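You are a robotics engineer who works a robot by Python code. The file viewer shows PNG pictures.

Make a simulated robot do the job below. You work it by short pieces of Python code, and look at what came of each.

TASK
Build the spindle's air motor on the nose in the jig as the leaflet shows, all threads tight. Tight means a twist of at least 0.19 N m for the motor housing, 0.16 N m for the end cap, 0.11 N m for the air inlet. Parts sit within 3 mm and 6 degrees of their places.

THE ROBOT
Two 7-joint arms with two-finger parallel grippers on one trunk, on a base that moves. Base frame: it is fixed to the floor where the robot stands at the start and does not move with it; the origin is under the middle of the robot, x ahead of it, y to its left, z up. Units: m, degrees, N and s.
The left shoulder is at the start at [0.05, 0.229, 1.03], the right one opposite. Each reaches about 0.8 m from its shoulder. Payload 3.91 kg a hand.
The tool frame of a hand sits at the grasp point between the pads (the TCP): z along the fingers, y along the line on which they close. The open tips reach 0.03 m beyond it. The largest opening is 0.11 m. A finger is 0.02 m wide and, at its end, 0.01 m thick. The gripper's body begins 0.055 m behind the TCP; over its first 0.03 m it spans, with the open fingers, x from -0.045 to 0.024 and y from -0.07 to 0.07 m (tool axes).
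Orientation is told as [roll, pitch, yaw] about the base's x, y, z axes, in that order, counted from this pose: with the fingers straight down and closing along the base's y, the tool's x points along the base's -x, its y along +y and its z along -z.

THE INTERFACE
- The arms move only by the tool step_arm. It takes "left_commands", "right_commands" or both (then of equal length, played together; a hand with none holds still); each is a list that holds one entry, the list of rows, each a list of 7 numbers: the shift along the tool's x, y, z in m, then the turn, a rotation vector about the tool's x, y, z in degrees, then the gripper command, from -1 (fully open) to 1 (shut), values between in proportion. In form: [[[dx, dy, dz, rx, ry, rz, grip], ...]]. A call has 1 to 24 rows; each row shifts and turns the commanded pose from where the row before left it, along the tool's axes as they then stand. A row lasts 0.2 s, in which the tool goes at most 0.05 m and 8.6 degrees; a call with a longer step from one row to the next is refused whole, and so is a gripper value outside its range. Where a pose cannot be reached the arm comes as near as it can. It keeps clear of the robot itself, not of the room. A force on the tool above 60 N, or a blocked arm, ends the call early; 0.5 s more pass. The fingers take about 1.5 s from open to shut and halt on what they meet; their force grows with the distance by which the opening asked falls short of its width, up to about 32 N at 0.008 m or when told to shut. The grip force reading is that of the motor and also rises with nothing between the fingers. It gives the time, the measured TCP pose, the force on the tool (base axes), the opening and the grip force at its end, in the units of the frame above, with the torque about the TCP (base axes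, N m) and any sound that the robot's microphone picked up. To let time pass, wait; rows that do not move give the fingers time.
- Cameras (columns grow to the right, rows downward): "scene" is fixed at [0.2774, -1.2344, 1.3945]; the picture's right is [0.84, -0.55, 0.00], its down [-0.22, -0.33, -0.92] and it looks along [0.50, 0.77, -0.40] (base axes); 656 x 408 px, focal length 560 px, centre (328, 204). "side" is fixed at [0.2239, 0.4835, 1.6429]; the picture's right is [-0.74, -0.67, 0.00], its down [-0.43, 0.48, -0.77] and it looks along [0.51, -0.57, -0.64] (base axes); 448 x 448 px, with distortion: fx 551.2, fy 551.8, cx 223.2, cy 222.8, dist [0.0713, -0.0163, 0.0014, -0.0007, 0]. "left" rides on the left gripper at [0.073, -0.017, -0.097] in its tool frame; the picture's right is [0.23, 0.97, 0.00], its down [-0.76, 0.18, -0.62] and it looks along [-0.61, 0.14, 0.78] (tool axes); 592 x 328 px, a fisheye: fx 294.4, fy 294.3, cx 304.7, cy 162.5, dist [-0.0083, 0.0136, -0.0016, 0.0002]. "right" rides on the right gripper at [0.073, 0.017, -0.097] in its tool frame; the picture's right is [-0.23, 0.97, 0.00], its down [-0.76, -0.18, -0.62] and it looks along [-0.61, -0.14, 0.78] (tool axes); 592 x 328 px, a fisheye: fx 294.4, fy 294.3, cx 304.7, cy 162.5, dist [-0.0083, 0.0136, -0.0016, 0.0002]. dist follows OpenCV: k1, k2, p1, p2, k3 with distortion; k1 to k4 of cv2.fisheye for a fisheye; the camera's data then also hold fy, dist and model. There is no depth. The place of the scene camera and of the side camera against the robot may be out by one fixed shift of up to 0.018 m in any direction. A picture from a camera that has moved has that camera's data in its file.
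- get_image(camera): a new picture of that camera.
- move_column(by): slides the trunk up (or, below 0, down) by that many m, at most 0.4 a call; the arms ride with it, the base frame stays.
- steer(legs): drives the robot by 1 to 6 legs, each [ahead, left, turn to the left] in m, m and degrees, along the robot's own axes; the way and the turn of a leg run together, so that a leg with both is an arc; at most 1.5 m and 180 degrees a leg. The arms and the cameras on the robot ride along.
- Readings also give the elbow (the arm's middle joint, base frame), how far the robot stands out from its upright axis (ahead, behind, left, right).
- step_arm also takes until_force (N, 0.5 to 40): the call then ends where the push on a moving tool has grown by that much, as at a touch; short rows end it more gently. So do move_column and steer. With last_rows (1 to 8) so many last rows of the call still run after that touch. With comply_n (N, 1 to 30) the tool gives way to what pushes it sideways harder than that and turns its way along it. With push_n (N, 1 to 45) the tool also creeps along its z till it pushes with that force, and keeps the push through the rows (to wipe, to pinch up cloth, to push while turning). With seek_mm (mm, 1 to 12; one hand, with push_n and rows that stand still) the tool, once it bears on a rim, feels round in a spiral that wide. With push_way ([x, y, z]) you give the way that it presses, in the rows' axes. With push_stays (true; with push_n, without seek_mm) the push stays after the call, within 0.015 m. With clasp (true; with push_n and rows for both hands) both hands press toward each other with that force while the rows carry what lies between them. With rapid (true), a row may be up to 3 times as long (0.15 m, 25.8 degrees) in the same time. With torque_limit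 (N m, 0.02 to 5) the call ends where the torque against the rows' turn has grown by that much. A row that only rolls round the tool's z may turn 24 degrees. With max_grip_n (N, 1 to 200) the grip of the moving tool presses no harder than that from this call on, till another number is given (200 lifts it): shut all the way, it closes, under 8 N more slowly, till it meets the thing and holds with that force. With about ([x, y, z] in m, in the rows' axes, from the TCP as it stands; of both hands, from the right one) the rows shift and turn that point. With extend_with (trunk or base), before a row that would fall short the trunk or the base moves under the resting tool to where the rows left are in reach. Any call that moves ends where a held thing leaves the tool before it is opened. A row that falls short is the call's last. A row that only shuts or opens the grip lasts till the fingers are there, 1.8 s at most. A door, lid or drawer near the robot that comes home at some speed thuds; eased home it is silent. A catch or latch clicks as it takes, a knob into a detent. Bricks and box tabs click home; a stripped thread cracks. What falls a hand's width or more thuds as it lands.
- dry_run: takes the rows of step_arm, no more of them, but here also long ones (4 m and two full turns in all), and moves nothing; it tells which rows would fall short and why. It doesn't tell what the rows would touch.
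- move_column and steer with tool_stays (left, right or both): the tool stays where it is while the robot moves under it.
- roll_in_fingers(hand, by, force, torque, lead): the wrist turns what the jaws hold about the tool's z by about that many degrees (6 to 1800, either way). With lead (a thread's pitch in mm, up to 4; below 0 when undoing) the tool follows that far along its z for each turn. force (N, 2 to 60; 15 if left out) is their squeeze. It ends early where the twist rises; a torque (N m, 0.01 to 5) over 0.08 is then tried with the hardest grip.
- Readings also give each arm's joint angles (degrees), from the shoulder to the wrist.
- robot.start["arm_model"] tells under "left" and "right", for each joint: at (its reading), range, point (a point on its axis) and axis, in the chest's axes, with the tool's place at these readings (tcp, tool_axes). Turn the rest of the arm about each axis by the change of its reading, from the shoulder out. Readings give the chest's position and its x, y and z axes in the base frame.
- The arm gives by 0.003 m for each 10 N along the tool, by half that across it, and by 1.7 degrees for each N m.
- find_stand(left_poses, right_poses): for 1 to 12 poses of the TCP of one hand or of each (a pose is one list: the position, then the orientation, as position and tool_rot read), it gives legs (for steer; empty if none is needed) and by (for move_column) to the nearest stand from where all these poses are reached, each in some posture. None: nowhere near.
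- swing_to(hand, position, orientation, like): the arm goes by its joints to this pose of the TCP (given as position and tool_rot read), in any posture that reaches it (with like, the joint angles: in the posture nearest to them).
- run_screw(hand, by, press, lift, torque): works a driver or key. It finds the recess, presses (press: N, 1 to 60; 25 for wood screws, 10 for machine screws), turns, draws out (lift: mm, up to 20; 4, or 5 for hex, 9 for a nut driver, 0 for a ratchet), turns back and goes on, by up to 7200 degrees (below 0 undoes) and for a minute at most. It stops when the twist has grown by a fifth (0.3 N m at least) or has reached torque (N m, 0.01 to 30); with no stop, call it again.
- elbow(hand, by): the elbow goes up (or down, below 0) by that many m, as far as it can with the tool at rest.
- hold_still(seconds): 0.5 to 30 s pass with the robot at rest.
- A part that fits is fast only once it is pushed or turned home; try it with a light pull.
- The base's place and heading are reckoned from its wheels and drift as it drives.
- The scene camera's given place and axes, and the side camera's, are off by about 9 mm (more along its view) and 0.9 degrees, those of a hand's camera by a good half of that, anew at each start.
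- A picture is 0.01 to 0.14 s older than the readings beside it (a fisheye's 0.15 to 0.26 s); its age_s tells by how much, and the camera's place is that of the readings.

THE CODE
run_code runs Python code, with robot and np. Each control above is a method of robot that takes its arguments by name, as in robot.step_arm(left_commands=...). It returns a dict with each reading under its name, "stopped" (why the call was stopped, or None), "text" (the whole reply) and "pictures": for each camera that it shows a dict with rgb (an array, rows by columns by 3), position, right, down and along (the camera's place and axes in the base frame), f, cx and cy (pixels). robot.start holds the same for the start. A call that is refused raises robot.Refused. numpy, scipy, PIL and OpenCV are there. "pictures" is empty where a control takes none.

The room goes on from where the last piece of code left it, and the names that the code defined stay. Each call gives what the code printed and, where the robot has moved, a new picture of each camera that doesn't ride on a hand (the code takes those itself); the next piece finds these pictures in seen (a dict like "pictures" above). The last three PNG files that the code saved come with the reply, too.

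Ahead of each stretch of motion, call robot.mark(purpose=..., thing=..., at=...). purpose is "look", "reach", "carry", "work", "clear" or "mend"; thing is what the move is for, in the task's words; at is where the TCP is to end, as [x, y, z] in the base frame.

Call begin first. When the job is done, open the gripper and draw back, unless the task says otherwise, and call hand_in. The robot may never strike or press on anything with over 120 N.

Request:
begin()

```text
The code runs in /workdir/runs/start0.
time_s: 0.0
left_position: [0.3292, 0.1264, 1.1373]
left_tool_rot: [0.0, 0.0, 0.0]
left_ft_force: [-0.3, -0.3, 0.5]
left_ft_torque: [0.0, 0.04, 0.02]
left_finger_gap: 0.1104
left_gripper_force: 0.0
left_joint angles: [125.3, 33.7, -75.0, 100.4, 128.7, -115.2, 79.7]
left_elbow: [0.2648, 0.3843, 1.1844]
right_position: [0.3905, -0.1452, 1.1167]
right_tool_rot: [0.0, -0.1, 0.1]
right_ft_force: [0.5, 0.1, 0.1]
right_ft_torque: [0.0, -0.01, 0.0]
right_finger_gap: 0.1098
right_gripper_force: 0.0
right_joint angles: [120.8, 34.4, -78.6, 93.6, -60.1, 115.2, -111.3]
right_elbow: [0.2774, -0.3878, 1.1712]
trunk travel left (down, up): [-0.25, 0.253]
robot x, y, heading: [0.0004, 0.0019, 0.1]
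stands out: [0.435, 0.295, 0.451, 0.454]
chest position: [0.0004, 0.0001, 1.0297]
chest axes: [[1.0, 0.0, 0.0], [0.0, 1.0, 0.0], [0.0, 0.0, 1.0]]
at 0 s; pictures: scene, side
```

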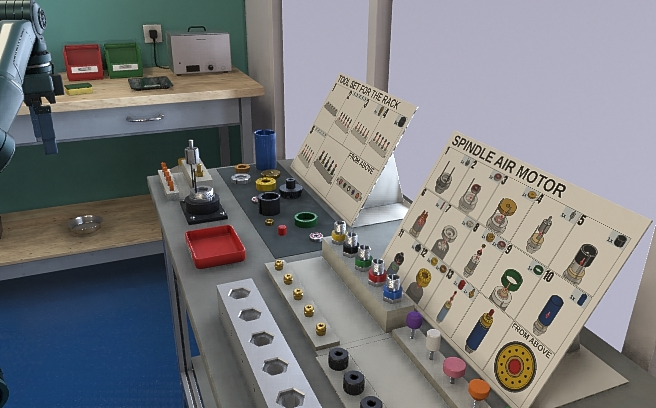

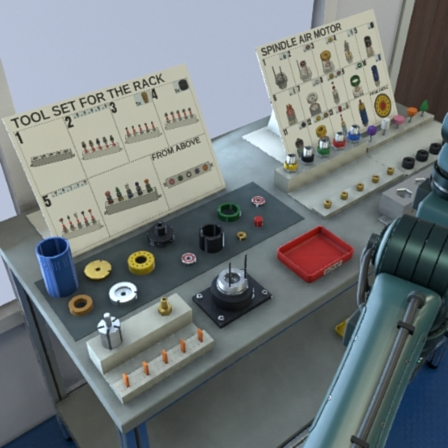

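```python
from PIL import Image
import cv2, json
print(robot.start.keys())
for k,v in robot.start.items():
    if k not in('pictures','text'): print(k, v)
P={}
for c in ['scene','side','left','right']:
    r=robot.get_image(camera=c)
    p=r['pictures'][c]; P[c]=p
    print(c,{k:v for k,v in p.items() if k!='rgb'})
def save(a,name,scale=1,crop=None):
    if crop is not None:
        x0,y0,x1,y1=crop; a=a[y0:y1,x0:x1]
    a=np.ascontiguousarray(a)
    if scale!=1: a=cv2.resize(a,None,fx=scale,fy=scale,interpolation=cv2.INTER_CUBIC)
    Image.fromarray(a).save(name)
save(P['scene']['rgb'],'a.png',4,(370,120,656,408))
save(P['left']['rgb'],'l.png',2)
save(P['right']['rgb'],'r.png',2)
```

```text
dict_keys(['stopped', 'text', 'time_s', 'left_position', 'left_tool_rot', 'left_ft_force', 'left_ft_torque', 'left_finger_gap', 'left_gripper_force', 'left_joint angles', 'left_elbow', 'right_position', 'right_tool_rot', 'right_ft_force', 'right_ft_torque', 'right_finger_gap', 'right_gripper_force', 'right_joint angles', 'right_elbow', 'trunk travel left (down, up)', 'robot x, y, heading', 'stands out', 'chest position', 'chest axes', 'pictures', 'arm_model'])
stopped None
time_s 0.0
left_position [0.3292, 0.1264, 1.1373]
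left_tool_rot [0.0, 0.0, 0.0]
left_ft_force [-0.3, -0.3, 0.5]
left_ft_torque [0.0, 0.04, 0.02]
left_finger_gap 0.1104
left_gripper_force 0.0
left_joint angles [125.3, 33.7, -75.0, 100.4, 128.7, -115.2, 79.7]
left_elbow [0.2648, 0.3843, 1.1844]
right_position [0.3905, -0.1452, 1.1167]
right_tool_rot [0.0, -0.1, 0.1]
right_ft_force [0.5, 0.1, 0.1]
right_ft_torque [0.0, -0.01, 0.0]
right_finger_gap 0.1098
right_gripper_force 0.0
right_joint angles [120.8, 34.4, -78.6, 93.6, -60.1, 115.2, -111.3]
right_elbow [0.2774, -0.3878, 1.1712]
trunk travel left (down, up) [-0.25, 0.253]
robot x, y, heading [0.0004, 0.0019, 0.1]
stands out [0.435, 0.295, 0.451, 0.454]
chest position [0.0004, 0.0001, 1.0297]
chest axes [[1.0, 0.0, 0.0], [0.0, 1.0, 0.0], [0.0, 0.0, 1.0]]
arm_model {'left': {'at': [125.25, 33.74, -75.02, 100.4, 128.73, -115.17, 79.68], 'range': [[-66.0, 170.0], [-23.0, 147.0], [-147.0, 147.0], [2.0, 144.0], [-164.0, 164.0], [-115.0, 115.0], [-172.0, 172.0]], 'point': [[0.05, 0.1646, 0.0], [0.05, 0.229, 0.0], [0.1132, 0.2806, 0.0446], [0.2663, 0.3851, 0.1592], [0.2962, 0.3076, 0.2114], [0.3292, 0.126, 0.2982], [0.3292, 0.126, 0.2432]], 'axis': [[0.0, -1.0, 0.0], [-0.5772, 0.0, 0.8166], [-0.6791, -0.5554, -0.48], [0.6748, -0.2149, -0.7061], [-0.1617, 0.8904, -0.4255], [-0.9839, -0.1786, 0.0002], [0.0001, 0.0003, 1.0]], 'slides': [False, False, False, False, False, False, False], 'tcp': [0.3292, 0.1259, 0.1082], 'tool_axes': [[-1.0, 0.0006, 0.0001], [0.0006, 1.0, -0.0003], [-0.0001, -0.0003, -1.0]]}, 'right': {'at': [120.84, 34.38, -78.64, 93.63, -60.12, 115.16, -111.3], 'range': [[-66.0, 170.0], [-23.0, 147.0], [-147.0, 147.0], [2.0, 144.0], [-164.0, 164.0], [-115.0, 115.0], [-172.0, 172.0]], 'point': [[0.05, -0.1646, 0.0], [0.05, -0.229, 0.0], [0.1159, -0.2815, 0.0393], [0.2772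, -0.3879, 0.1402], [0.3233, -0.3172, 0.19], [0.3904, -0.1452, 0.2768], [0.3904, -0.1451, 0.2218]], 'axis': [[0.0, -1.0, 0.0], [0.5126, 0.0, -0.8586], [0.7086, -0.5647, 0.4231], [-0.5981, -0.1625, 0.7848], [0.3288, 0.8433, 0.4252], [-0.9317, 0.3633, 0.0], [0.0, 0.0, -1.0]], 'slides': [False, False, False, False, False, False, False], 'tcp': [0.3904, -0.1451, 0.0868], 'tool_axes': [[-1.0, 0.0001, 0.0], [0.0001, 1.0, 0.0], [0.0, 0.0, -1.0]]}}
scene {'position': array([ 0.2774, -1.2344,  1.3945]), 'right': array([ 0.8351, -0.5501,  0.    ]), 'down': array([-0.2192, -0.3329, -0.9171]), 'along': array([ 0.5045,  0.7659, -0.3986]), 'f': 560.5, 'cx': 328.0, 'cy': 204.0, 'age_s': 0.101}
side {'position': array([0.2239, 0.4835, 1.6429]), 'right': array([-0.7447, -0.6674,  0.    ]), 'down': array([-0.4268,  0.4763, -0.7688]), 'along': array([ 0.5131, -0.5725, -0.6395]), 'f': 551.2, 'cx': 223.2, 'cy': 222.8, 'fy': 551.8, 'dist': array([ 0.0713, -0.0163,  0.0014, -0.0007,  0.    ]), 'model': 'radial', 'age_s': 0.082}
left {'position': array([0.2548, 0.1089, 1.2344]), 'right': array([-2.258e-01,  9.742e-01,  3.000e-04]), 'down': array([0.7616, 0.1763, 0.6236]), 'along': array([ 0.6074,  0.141 , -0.7818]), 'f': 294.4, 'cx': 304.7, 'cy': 162.5, 'fy': 294.3, 'dist': array([-0.0083,  0.0136, -0.0016,  0.0002]), 'model': 'fisheye', 'age_s': 0.185}
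right {'position': array([ 0.3185, -0.1285,  1.2139]), 'right': array([ 2.265e-01,  9.740e-01, -4.000e-04]), 'down': array([ 0.7617, -0.1768,  0.6233]), 'along': array([ 0.607 , -0.1415, -0.782 ]), 'f': 294.4, 'cx': 304.7, 'cy': 162.5, 'fy': 294.3, 'dist': array([-0.0083,  0.0136, -0.0016,  0.0002]), 'model': 'fisheye', 'age_s': 0.237}
at 0 s; pictures: a.png, l.png, r.png
```

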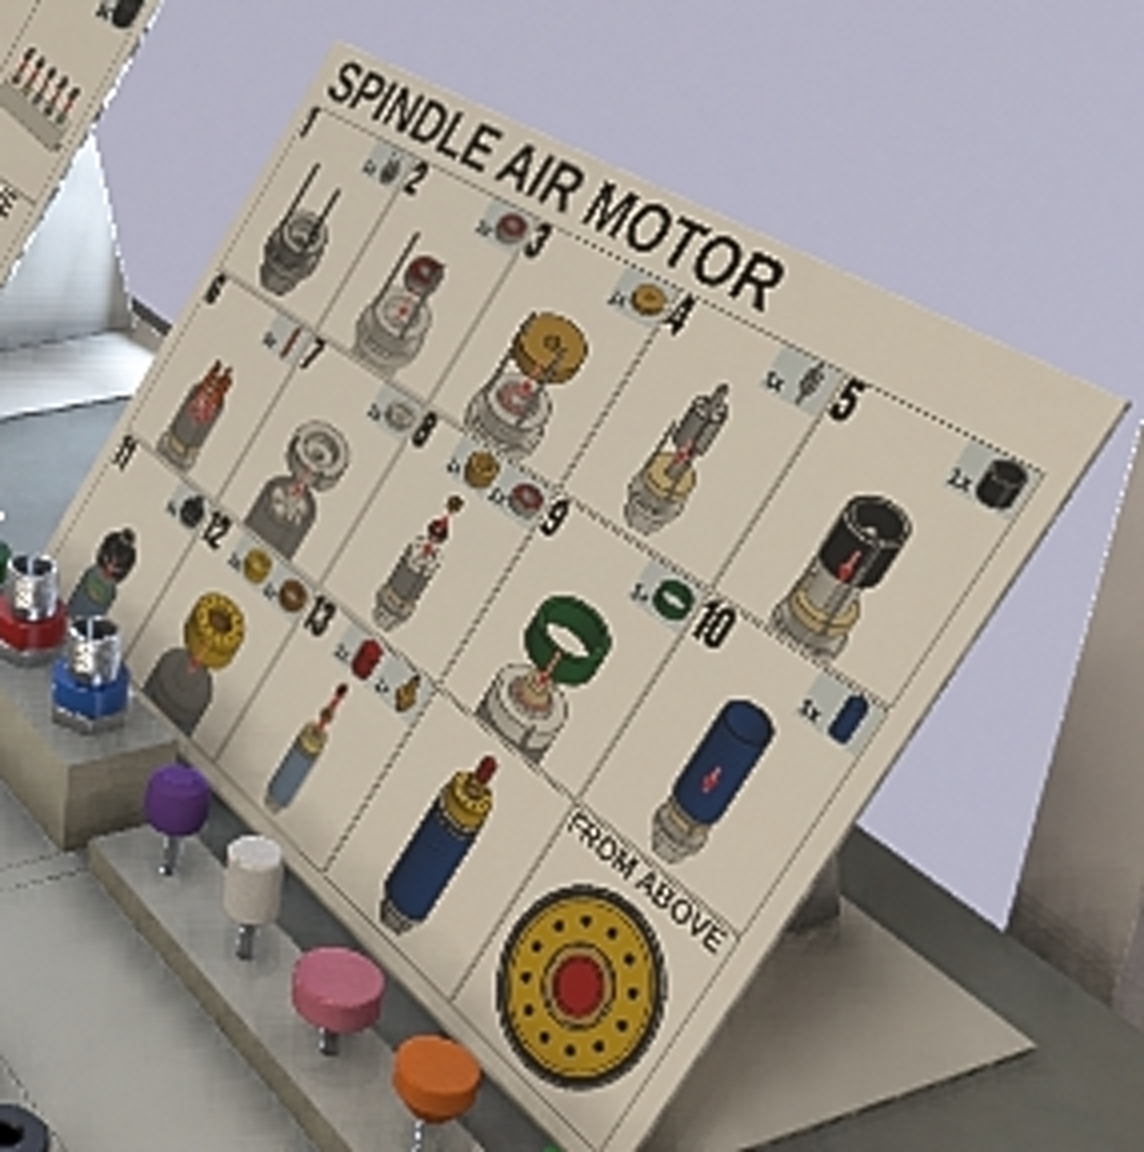

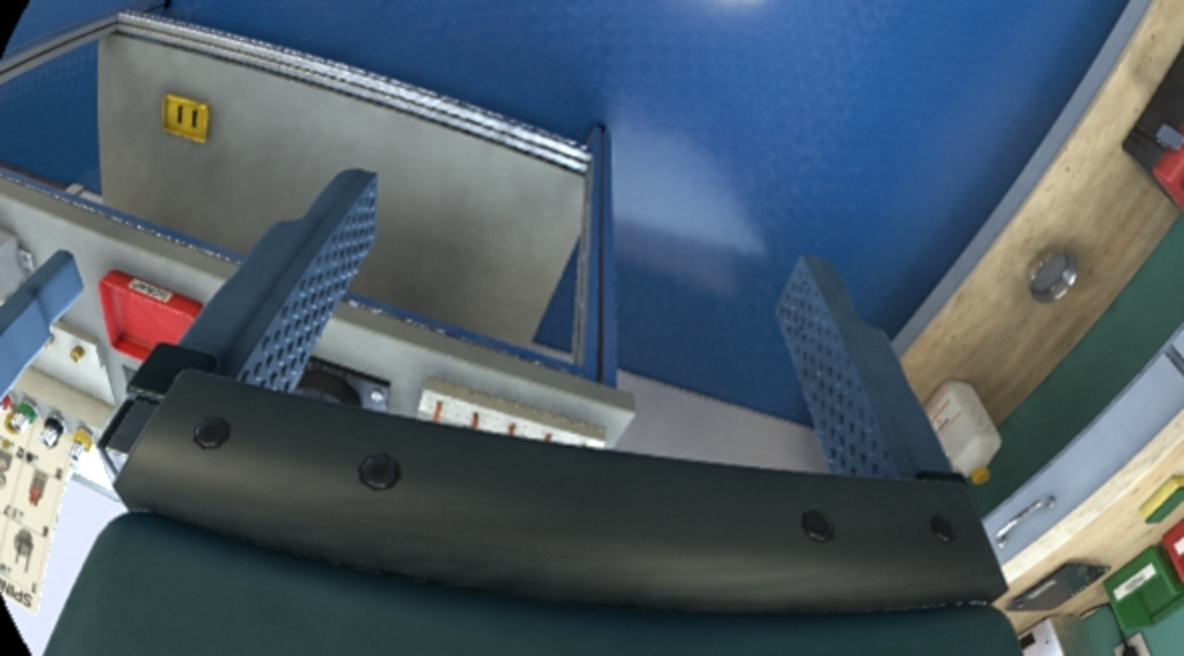

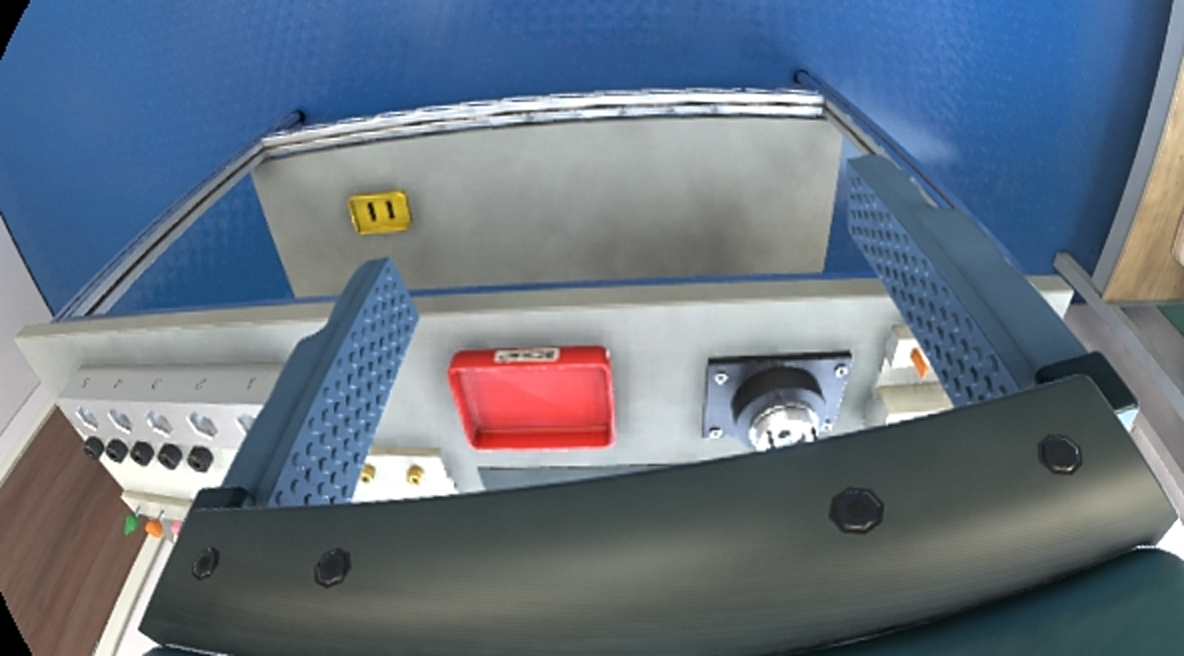

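```python
def avg(c,n=8):
    A=[];
    for i in range(n):
        p=robot.get_image(camera=c)['pictures'][c]; A.append(p['rgb'].astype(np.float32))
    p=dict(p); p['f32']=np.mean(A,0); p['rgb']=np.clip(p['f32']+.5,0,255).astype(np.uint8)
    p['std']=np.std(A,0).mean()
    return p
S=avg('scene',12); D=avg('side',12)
print(S['std'],D['std'])
def save(a,name,scale=1,crop=None,interp=cv2.INTER_LANCZOS4):
    if crop is not None:
        x0,y0,x1,y1=[int(v) for v in crop]; a=a[max(y0,0):y1,max(x0,0):x1]
    a=np.ascontiguousarray(a)
    if scale!=1: a=cv2.resize(a,None,fx=scale,fy=scale,interpolation=interp)
    Image.fromarray(np.clip(a,0,255).astype(np.uint8)).save(name)
save(D['rgb'],'a.png',5,(20,170,300,410))
save(S['rgb'],'b.png',7,(150,115,340,270))
# rectify the leaflet
src=np.float32([[454,131],[653,221],[530,405],[383,255]])
save(S['rgb'],'c.png',7,(410,140,620,310))
```

```text
0.7157735 0.73227155
at 0 s; pictures: a.png, b.png, c.png
```

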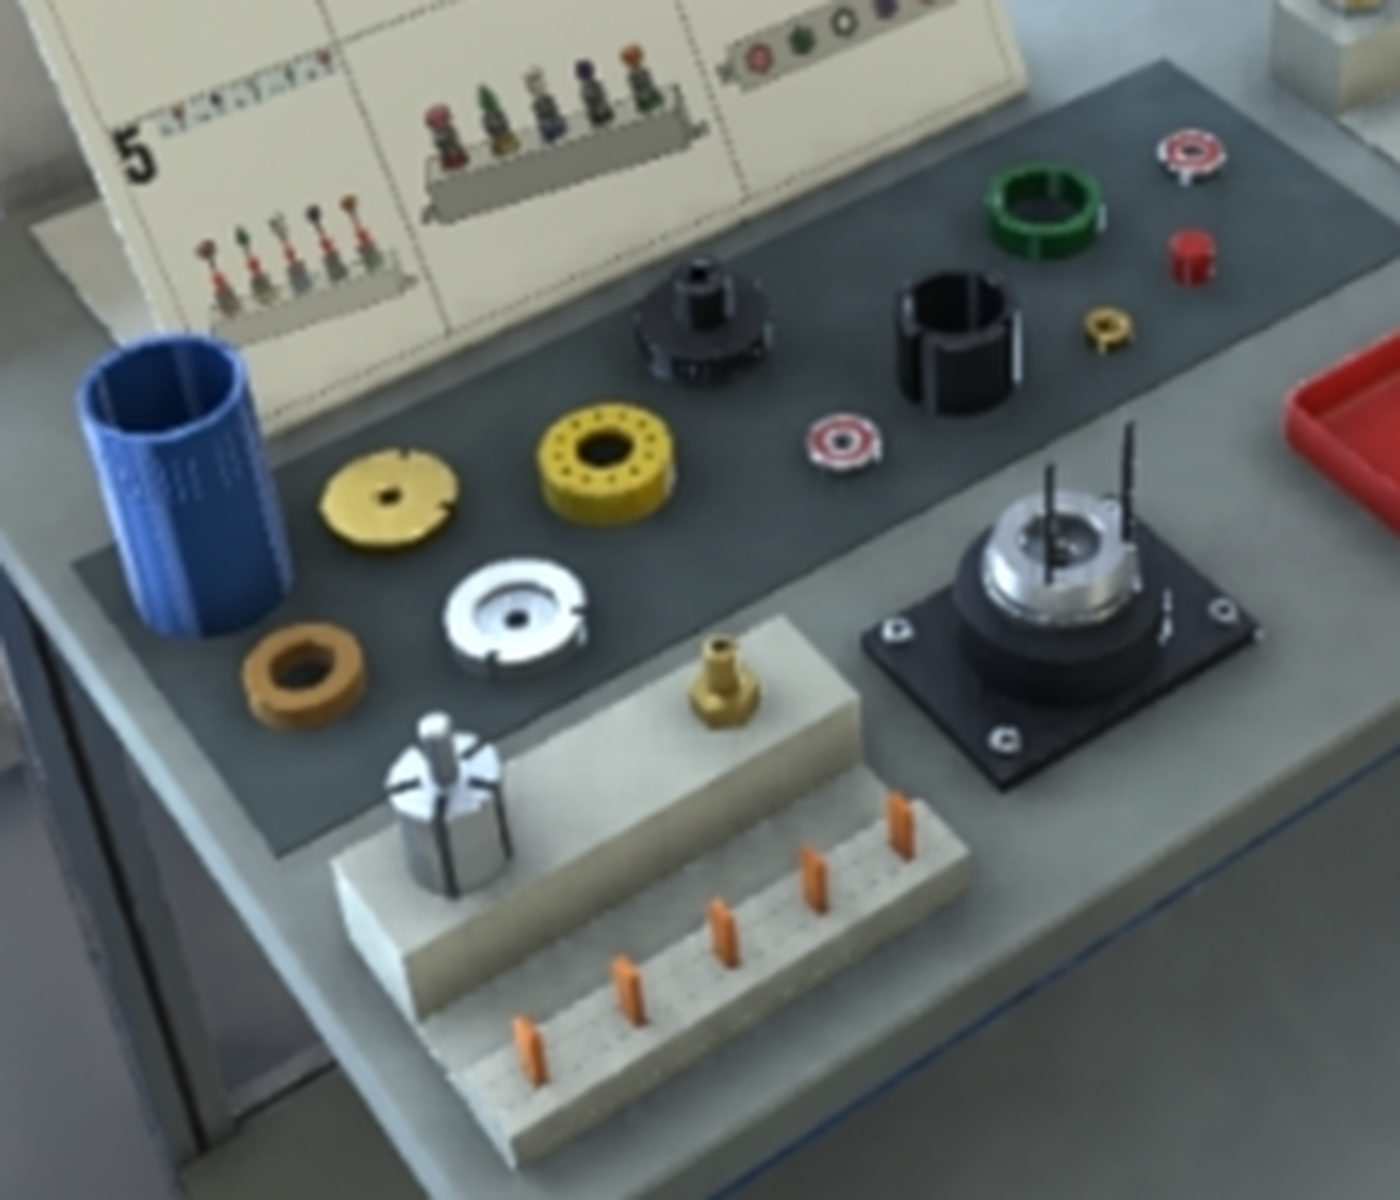

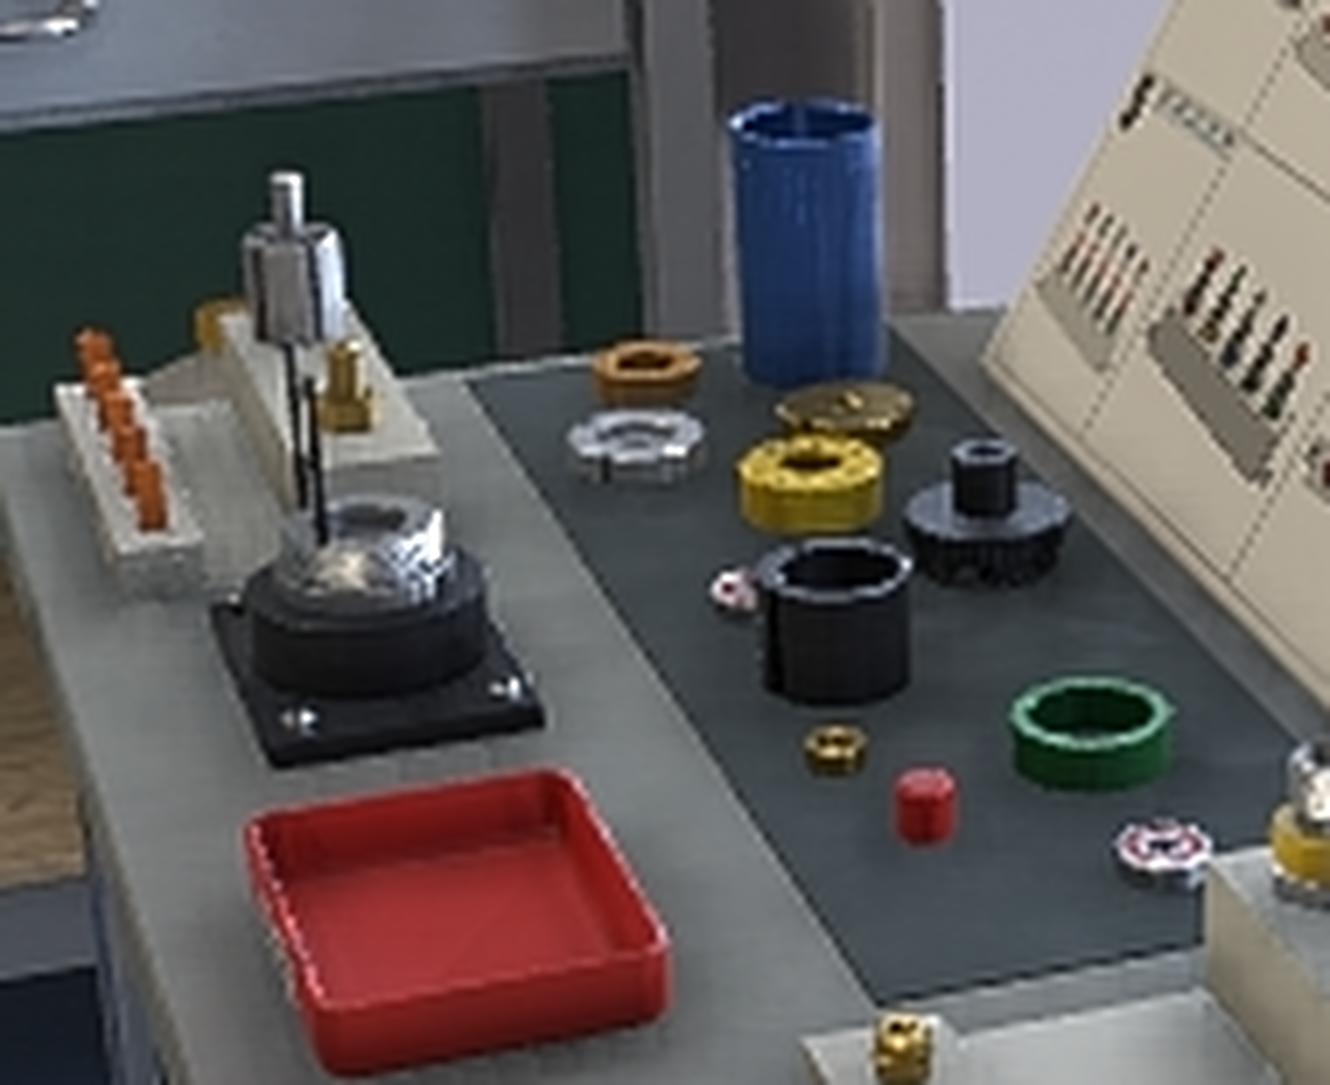

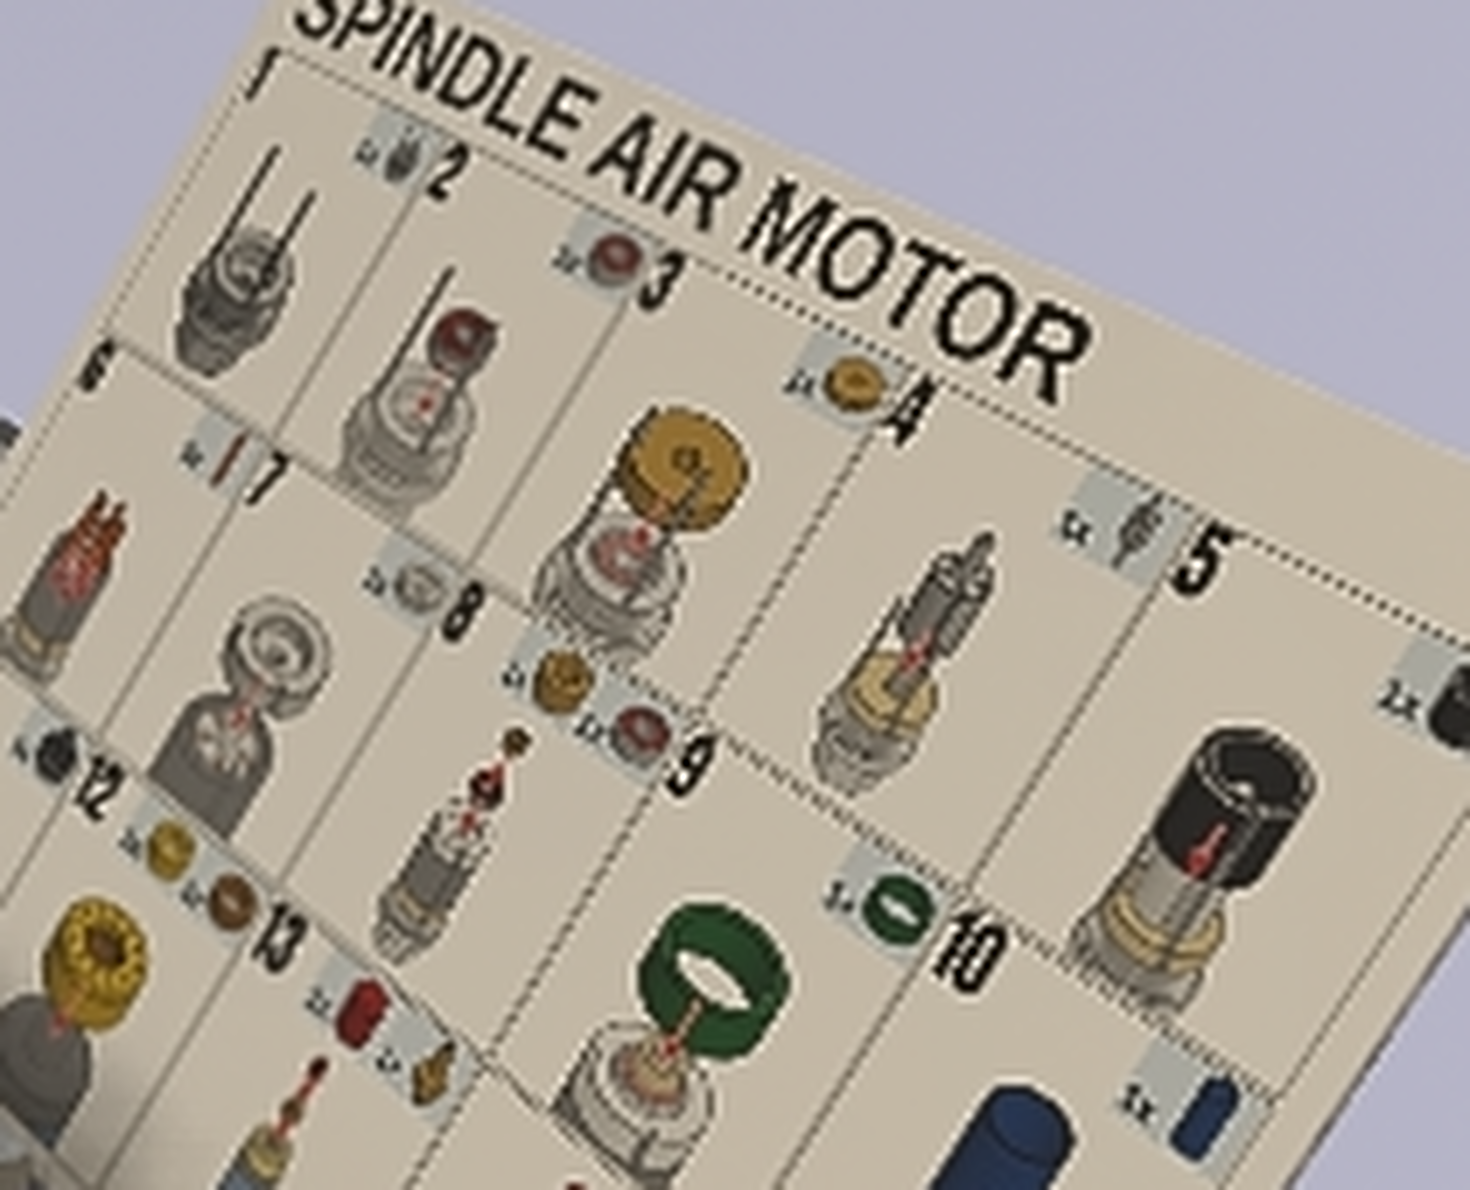

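```python
lib = r'''
import numpy as np, cv2
from PIL import Image
from scipy.spatial.transform import Rotation as Rot
def camR(p):
    M=np.array([p['right'],p['down'],p['along']],float).T
    u,_,vt=np.linalg.svd(M); return u@vt
def Kof(p): return np.array([[p['f'],0,p['cx']],[0,p.get('fy',p['f']),p['cy']],[0,0,1.]])
def rayc(p,uv):
    uv=np.array(uv,float).reshape(-1,1,2); m=p.get('model')
    if m=='fisheye':
        x=(uv[:,0,0]-p['cx'])/p['f']; y=(uv[:,0,1]-p['cy'])/p['fy']; td=np.hypot(x,y)+1e-12; k=p['dist']; t=td.copy()
        for i in range(10): t=td/(1+k[0]*t**2+k[1]*t**4+k[2]*t**6+k[3]*t**8)
        return np.stack([np.sin(t)*x/td,np.sin(t)*y/td,np.cos(t)],1)
    n=cv2.undistortPoints(uv,Kof(p),np.array(p['dist'],float) if m else None).reshape(-1,2)
    d=np.c_[n,np.ones(len(n))]; return d/np.linalg.norm(d,axis=1)[:,None]
def ray(p,uv):
    d=rayc(p,uv)@camR(p).T
    return d[0] if np.ndim(uv)==1 else d
def projc(p,c):
    m=p.get('model')
    if m=='fisheye':
        r=np.hypot(c[:,0],c[:,1])+1e-12; t=np.arctan2(r,c[:,2]); k=p['dist']
        td=t*(1+k[0]*t**2+k[1]*t**4+k[2]*t**6+k[3]*t**8)
        return np.stack([p['f']*td*c[:,0]/r+p['cx'],p['fy']*td*c[:,1]/r+p['cy']],1)
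    x=c[:,0]/c[:,2]; y=c[:,1]/c[:,2]
    if m:
        k1,k2,p1,p2,k3=p['dist']; r2=x*x+y*y; s=1+k1*r2+k2*r2**2+k3*r2**3
        x,y=x*s+2*p1*x*y+p2*(r2+2*x*x), y*s+p1*(r2+2*y*y)+2*p2*x*y
    return np.stack([p['f']*x+p['cx'],p.get('fy',p['f'])*y+p['cy']],1)
def proj(p,X):
    X=np.array(X,float); uv=projc(p,(X.reshape(-1,3)-p['position'])@camR(p))
    return uv[0] if X.ndim==1 else uv
def onz(p,uv,z):
    d=ray(p,uv); o=np.array(p['position'])
    if d.ndim==1: return o+d*(z-o[2])/d[2]
    return o+d*((z-o[2])/d[:,2])[:,None]
def tri(obs):
    A=np.zeros((3,3)); b=np.zeros(3)
    for p,uv in obs:
        d=ray(p,uv); M=np.eye(3)-np.outer(d,d); A+=M; b+=M@p['position']
    X=np.linalg.solve(A,b)
    return X,[np.round(proj(p,X)-uv,1) for p,uv in obs]
'''
open('lib0.py','w').write(lib); exec(lib)
np.set_printoptions(precision=4,suppress=True,linewidth=160)
def dd(u,v): return (20+(u+.5)/5-.5,170+(v+.5)/5-.5)
def ss(u,v): return (150+(u+.5)/7-.5,115+(v+.5)/7-.5)
pts={'housing top':((163,385),(803,122)),'felt':((303,664),(647,358)),'rear plate':((515,608),(636,432)),'front plate':((389,495),(845,402)),
'muffler':((605,447),(812,458)),'endcap top':((699,274),(984,449)),'cyl':((955,304),(836,567)),'collar':((1108,324),(836,741)),'redcap':((1191,243),(926,781)),
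'green':((1043,197),(1091,706)),'brg2':((1191,151),(1163,843)),'rotor top':((434,722),(287,179)),'inlet top':((720,646),(345,346)),'nose':((1058,538),(365,520)),
'pin long':((1130,424),(289,340)),'pin short':((1050,465),(310,380)),'pinA':((1130,424),(310,380)),'pinB':((1050,465),(289,340)),
'vane1':((899,797),(147,465)),'vane5':((525,1020),(92,333)),'matcorner':((278,856),(466,381)),'matcorner2':((75,566),(890,322)),'jigc':((1257,622),(274,755))}
for k,(a,b) in pts.items():
    X,e=tri([(D,dd(*a)),(S,ss(*b))]); print(k,X,e)
save(S['rgb'],'c.png',7,(375,230,580,408))
save(D['rgb'],'a.png',8,(250,5,410,160))
```

```text
housing top [0.9632 0.1294 0.9555] [array([0.2, 0.4]), array([ 0.2, -0.2])]
felt [0.8923 0.1386 0.8657] [array([-0.2, -0.3]), array([-0.2,  0.2])]
rear plate [0.8548 0.0678 0.8649] [array([0.1, 0.1]), array([ 0.1, -0.1])]
front plate [0.9411 0.0602 0.8624] [array([0.2, 0.4]), array([ 0.2, -0.2])]
muffler [ 0.8902 -0.0099  0.8718] [array([0.1, 0.2]), array([ 0.1, -0.1])]
endcap top [ 0.9185 -0.0908  0.8959] [array([0.2, 0.5]), array([ 0.3, -0.3])]
cyl [ 0.8272 -0.1513  0.8925] [array([0.3, 0.6]), array([ 0.4, -0.4])]
collar [ 0.7939 -0.2121  0.8612] [array([0.4, 0.7]), array([ 0.5, -0.5])]
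redcap [ 0.7951 -0.27    0.8701] [array([0.5, 0.7]), array([ 0.6, -0.6])]
green [ 0.8658 -0.2509  0.8702] [array([0.4, 0.6]), array([ 0.5, -0.6])]
brg2 [ 0.8435 -0.3305  0.8614] [array([0.5, 0.9]), array([ 0.8, -0.9])]
rotor top [0.762  0.1662 0.9558] [array([0. , 0.1]), array([ 0., -0.])]
inlet top [0.7411 0.0628 0.9227] [array([-0.1, -0.1]), array([-0.1,  0.1])]
nose [ 0.6964 -0.066   0.9086] [array([0., 0.]), array([ 0., -0.])]
pin long [ 0.6724 -0.0747  0.9774] [array([-0.6, -0.9]), array([-0.6,  0.6])]
pin short [ 0.6885 -0.0539  0.9573] [array([0.7, 1. ]), array([ 0.7, -0.7])]
pinA [ 0.677  -0.0825  0.9668] [array([0.1, 0.1]), array([ 0.1, -0.1])]
pinB [ 0.6836 -0.0464  0.9683] [array([0., 0.]), array([ 0., -0.])]
vane1 [0.6627 0.0546 0.8966] [array([0.2, 0.2]), array([ 0.1, -0.1])]
vane5 [0.6897 0.1977 0.8981] [array([-0.2, -0.3]), array([-0.1,  0.1])]
matcorner [0.837  0.1931 0.8508] [array([-0.1, -0.1]), array([-0.,  0.])]
matcorner2 [1.0136 0.1597 0.8516] [array([-0.2, -0.4]), array([-0.2,  0.2])]
jigc [ 0.6405 -0.1199  0.8591] [array([0.4, 0.4]), array([ 0.4, -0.3])]
at 0 s; pictures: c.png, a.png
```

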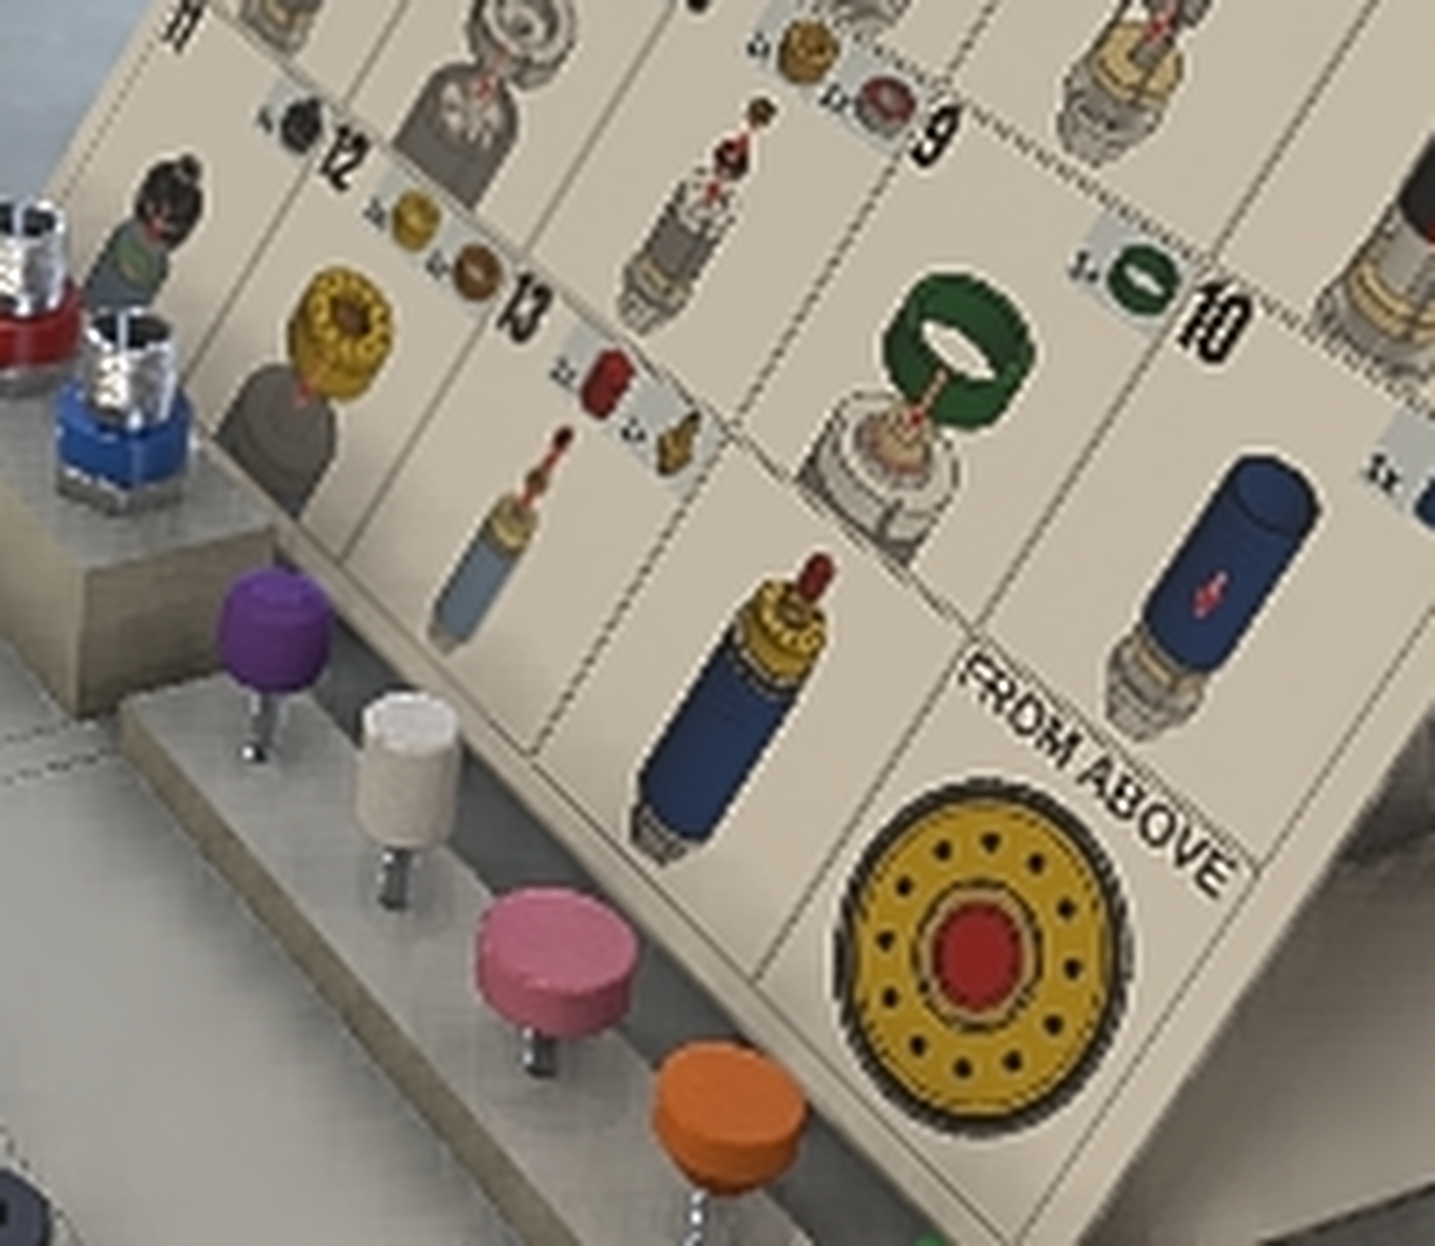

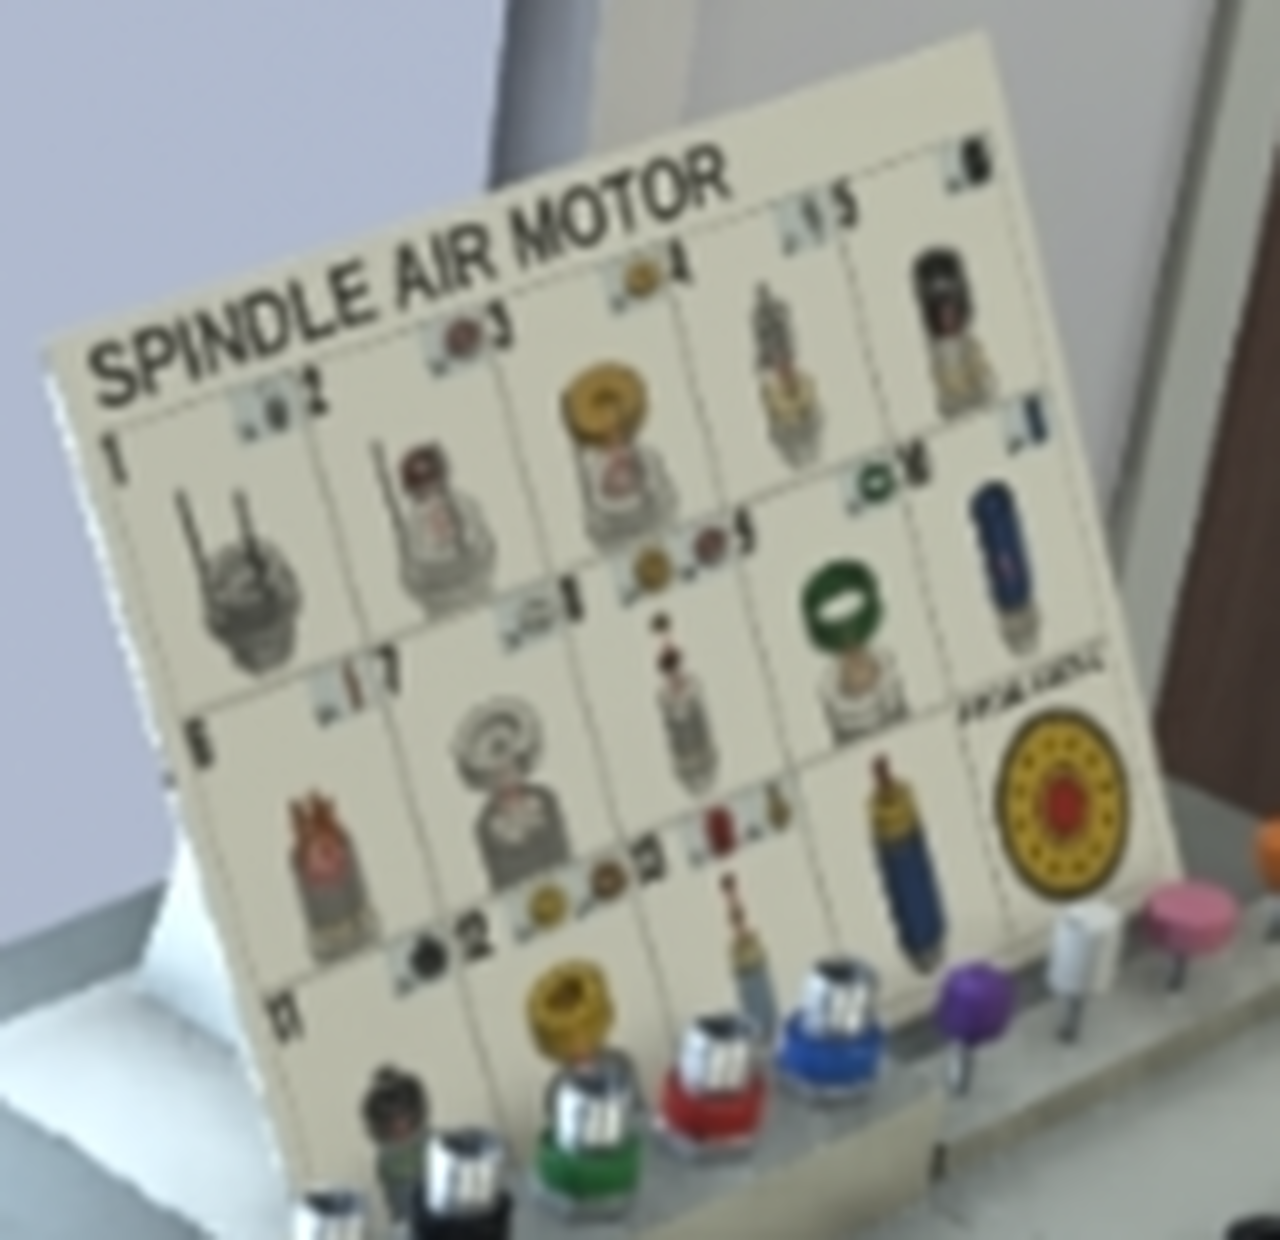

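```python
L0=avg('left',6); R0=avg('right',6)
h=lambda u,v:((u+.5)/2-.5,(v+.5)/2-.5)
def UV(X):
    a=np.radians(-10.7); return np.array([X[0]*np.cos(a)+X[1]*np.sin(a),-X[0]*np.sin(a)+X[1]*np.cos(a),X[2]])
for n,X in [('footR',onz(R0,h(300,113),0)),('footL',onz(R0,h(800,73),0)),('footL l',onz(L0,h(603,126),0)),
  ('bar',tri([(R0,h(822,100)),(L0,h(590,160))])[0]),('corner',tri([(R0,h(1070,290)),(L0,h(634,412))])[0]),
  ('edge1',onz(R0,h(1070,290),0.85)),('edge2',onz(R0,h(600,300),0.85)),('edge3',onz(R0,h(20,345),0.85)),('edgeS',onz(S,(147,177),0.85)),('edgeS2',onz(S,(205,365),0.85)),('edgeD',onz(D,(121,429),0.85)),('edgeD',onz(D,(300,305),0.85)),
  ('leaf1',onz(D,(228,188),0.85)),('leaf1',onz(D,(62,258),0.85)),('leaftop',tri([(D,(3,118)),(S,(339,73))])[0]),('leaftop',tri([(D,(189,65)),(S,(418,105))])[0])]:
    print(n,X,UV(X))
save(R0['rgb'],'r.png',2.5); save(D['rgb'],'a.png',2.5)
```

```text
footR [ 0.4907 -0.9008  0.    ] [ 0.6495 -0.794   0.    ]
footL [0.6845 0.1999 0.    ] [0.6355 0.3235 0.    ]
footL l [0.6755 0.1914 0.    ] [0.6282 0.3134 0.    ]
bar [0.6615 0.1669 0.2498] [0.619  0.2868 0.2498]
corner [0.6379 0.2203 0.8669] [0.5859 0.3349 0.8669]
edge1 [0.6576 0.2399 0.85  ] [0.6017 0.3578 0.85  ]
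edge2 [ 0.575  -0.1961  0.85  ] [ 0.6014 -0.0859  0.85  ]
edge3 [ 0.4616 -0.9356  0.85  ] [ 0.6273 -0.8336  0.85  ]
edgeS [0.6544 0.2398 0.85  ] [0.5985 0.3571 0.85  ]
edgeS2 [ 0.4898 -0.5838  0.85  ] [ 0.5897 -0.4828  0.85  ]
edgeD [0.6465 0.2474 0.85  ] [0.5894 0.3631 0.85  ]
edgeD [ 0.5882 -0.142   0.85  ] [ 0.6044 -0.0303  0.85  ]
leaf1 [ 0.9396 -0.3326  0.85  ] [ 0.9851 -0.1524  0.85  ]
leaf1 [1.0332 0.0819 0.85  ] [1.0001 0.2723 0.85  ]
leaftop [1.1676 0.0587 1.1117] [1.1364 0.2745 1.1117]
leaftop [ 1.083  -0.3582  1.1125] [ 1.1307 -0.1509  1.1125]
at 0 s; pictures: r.png, a.png
```

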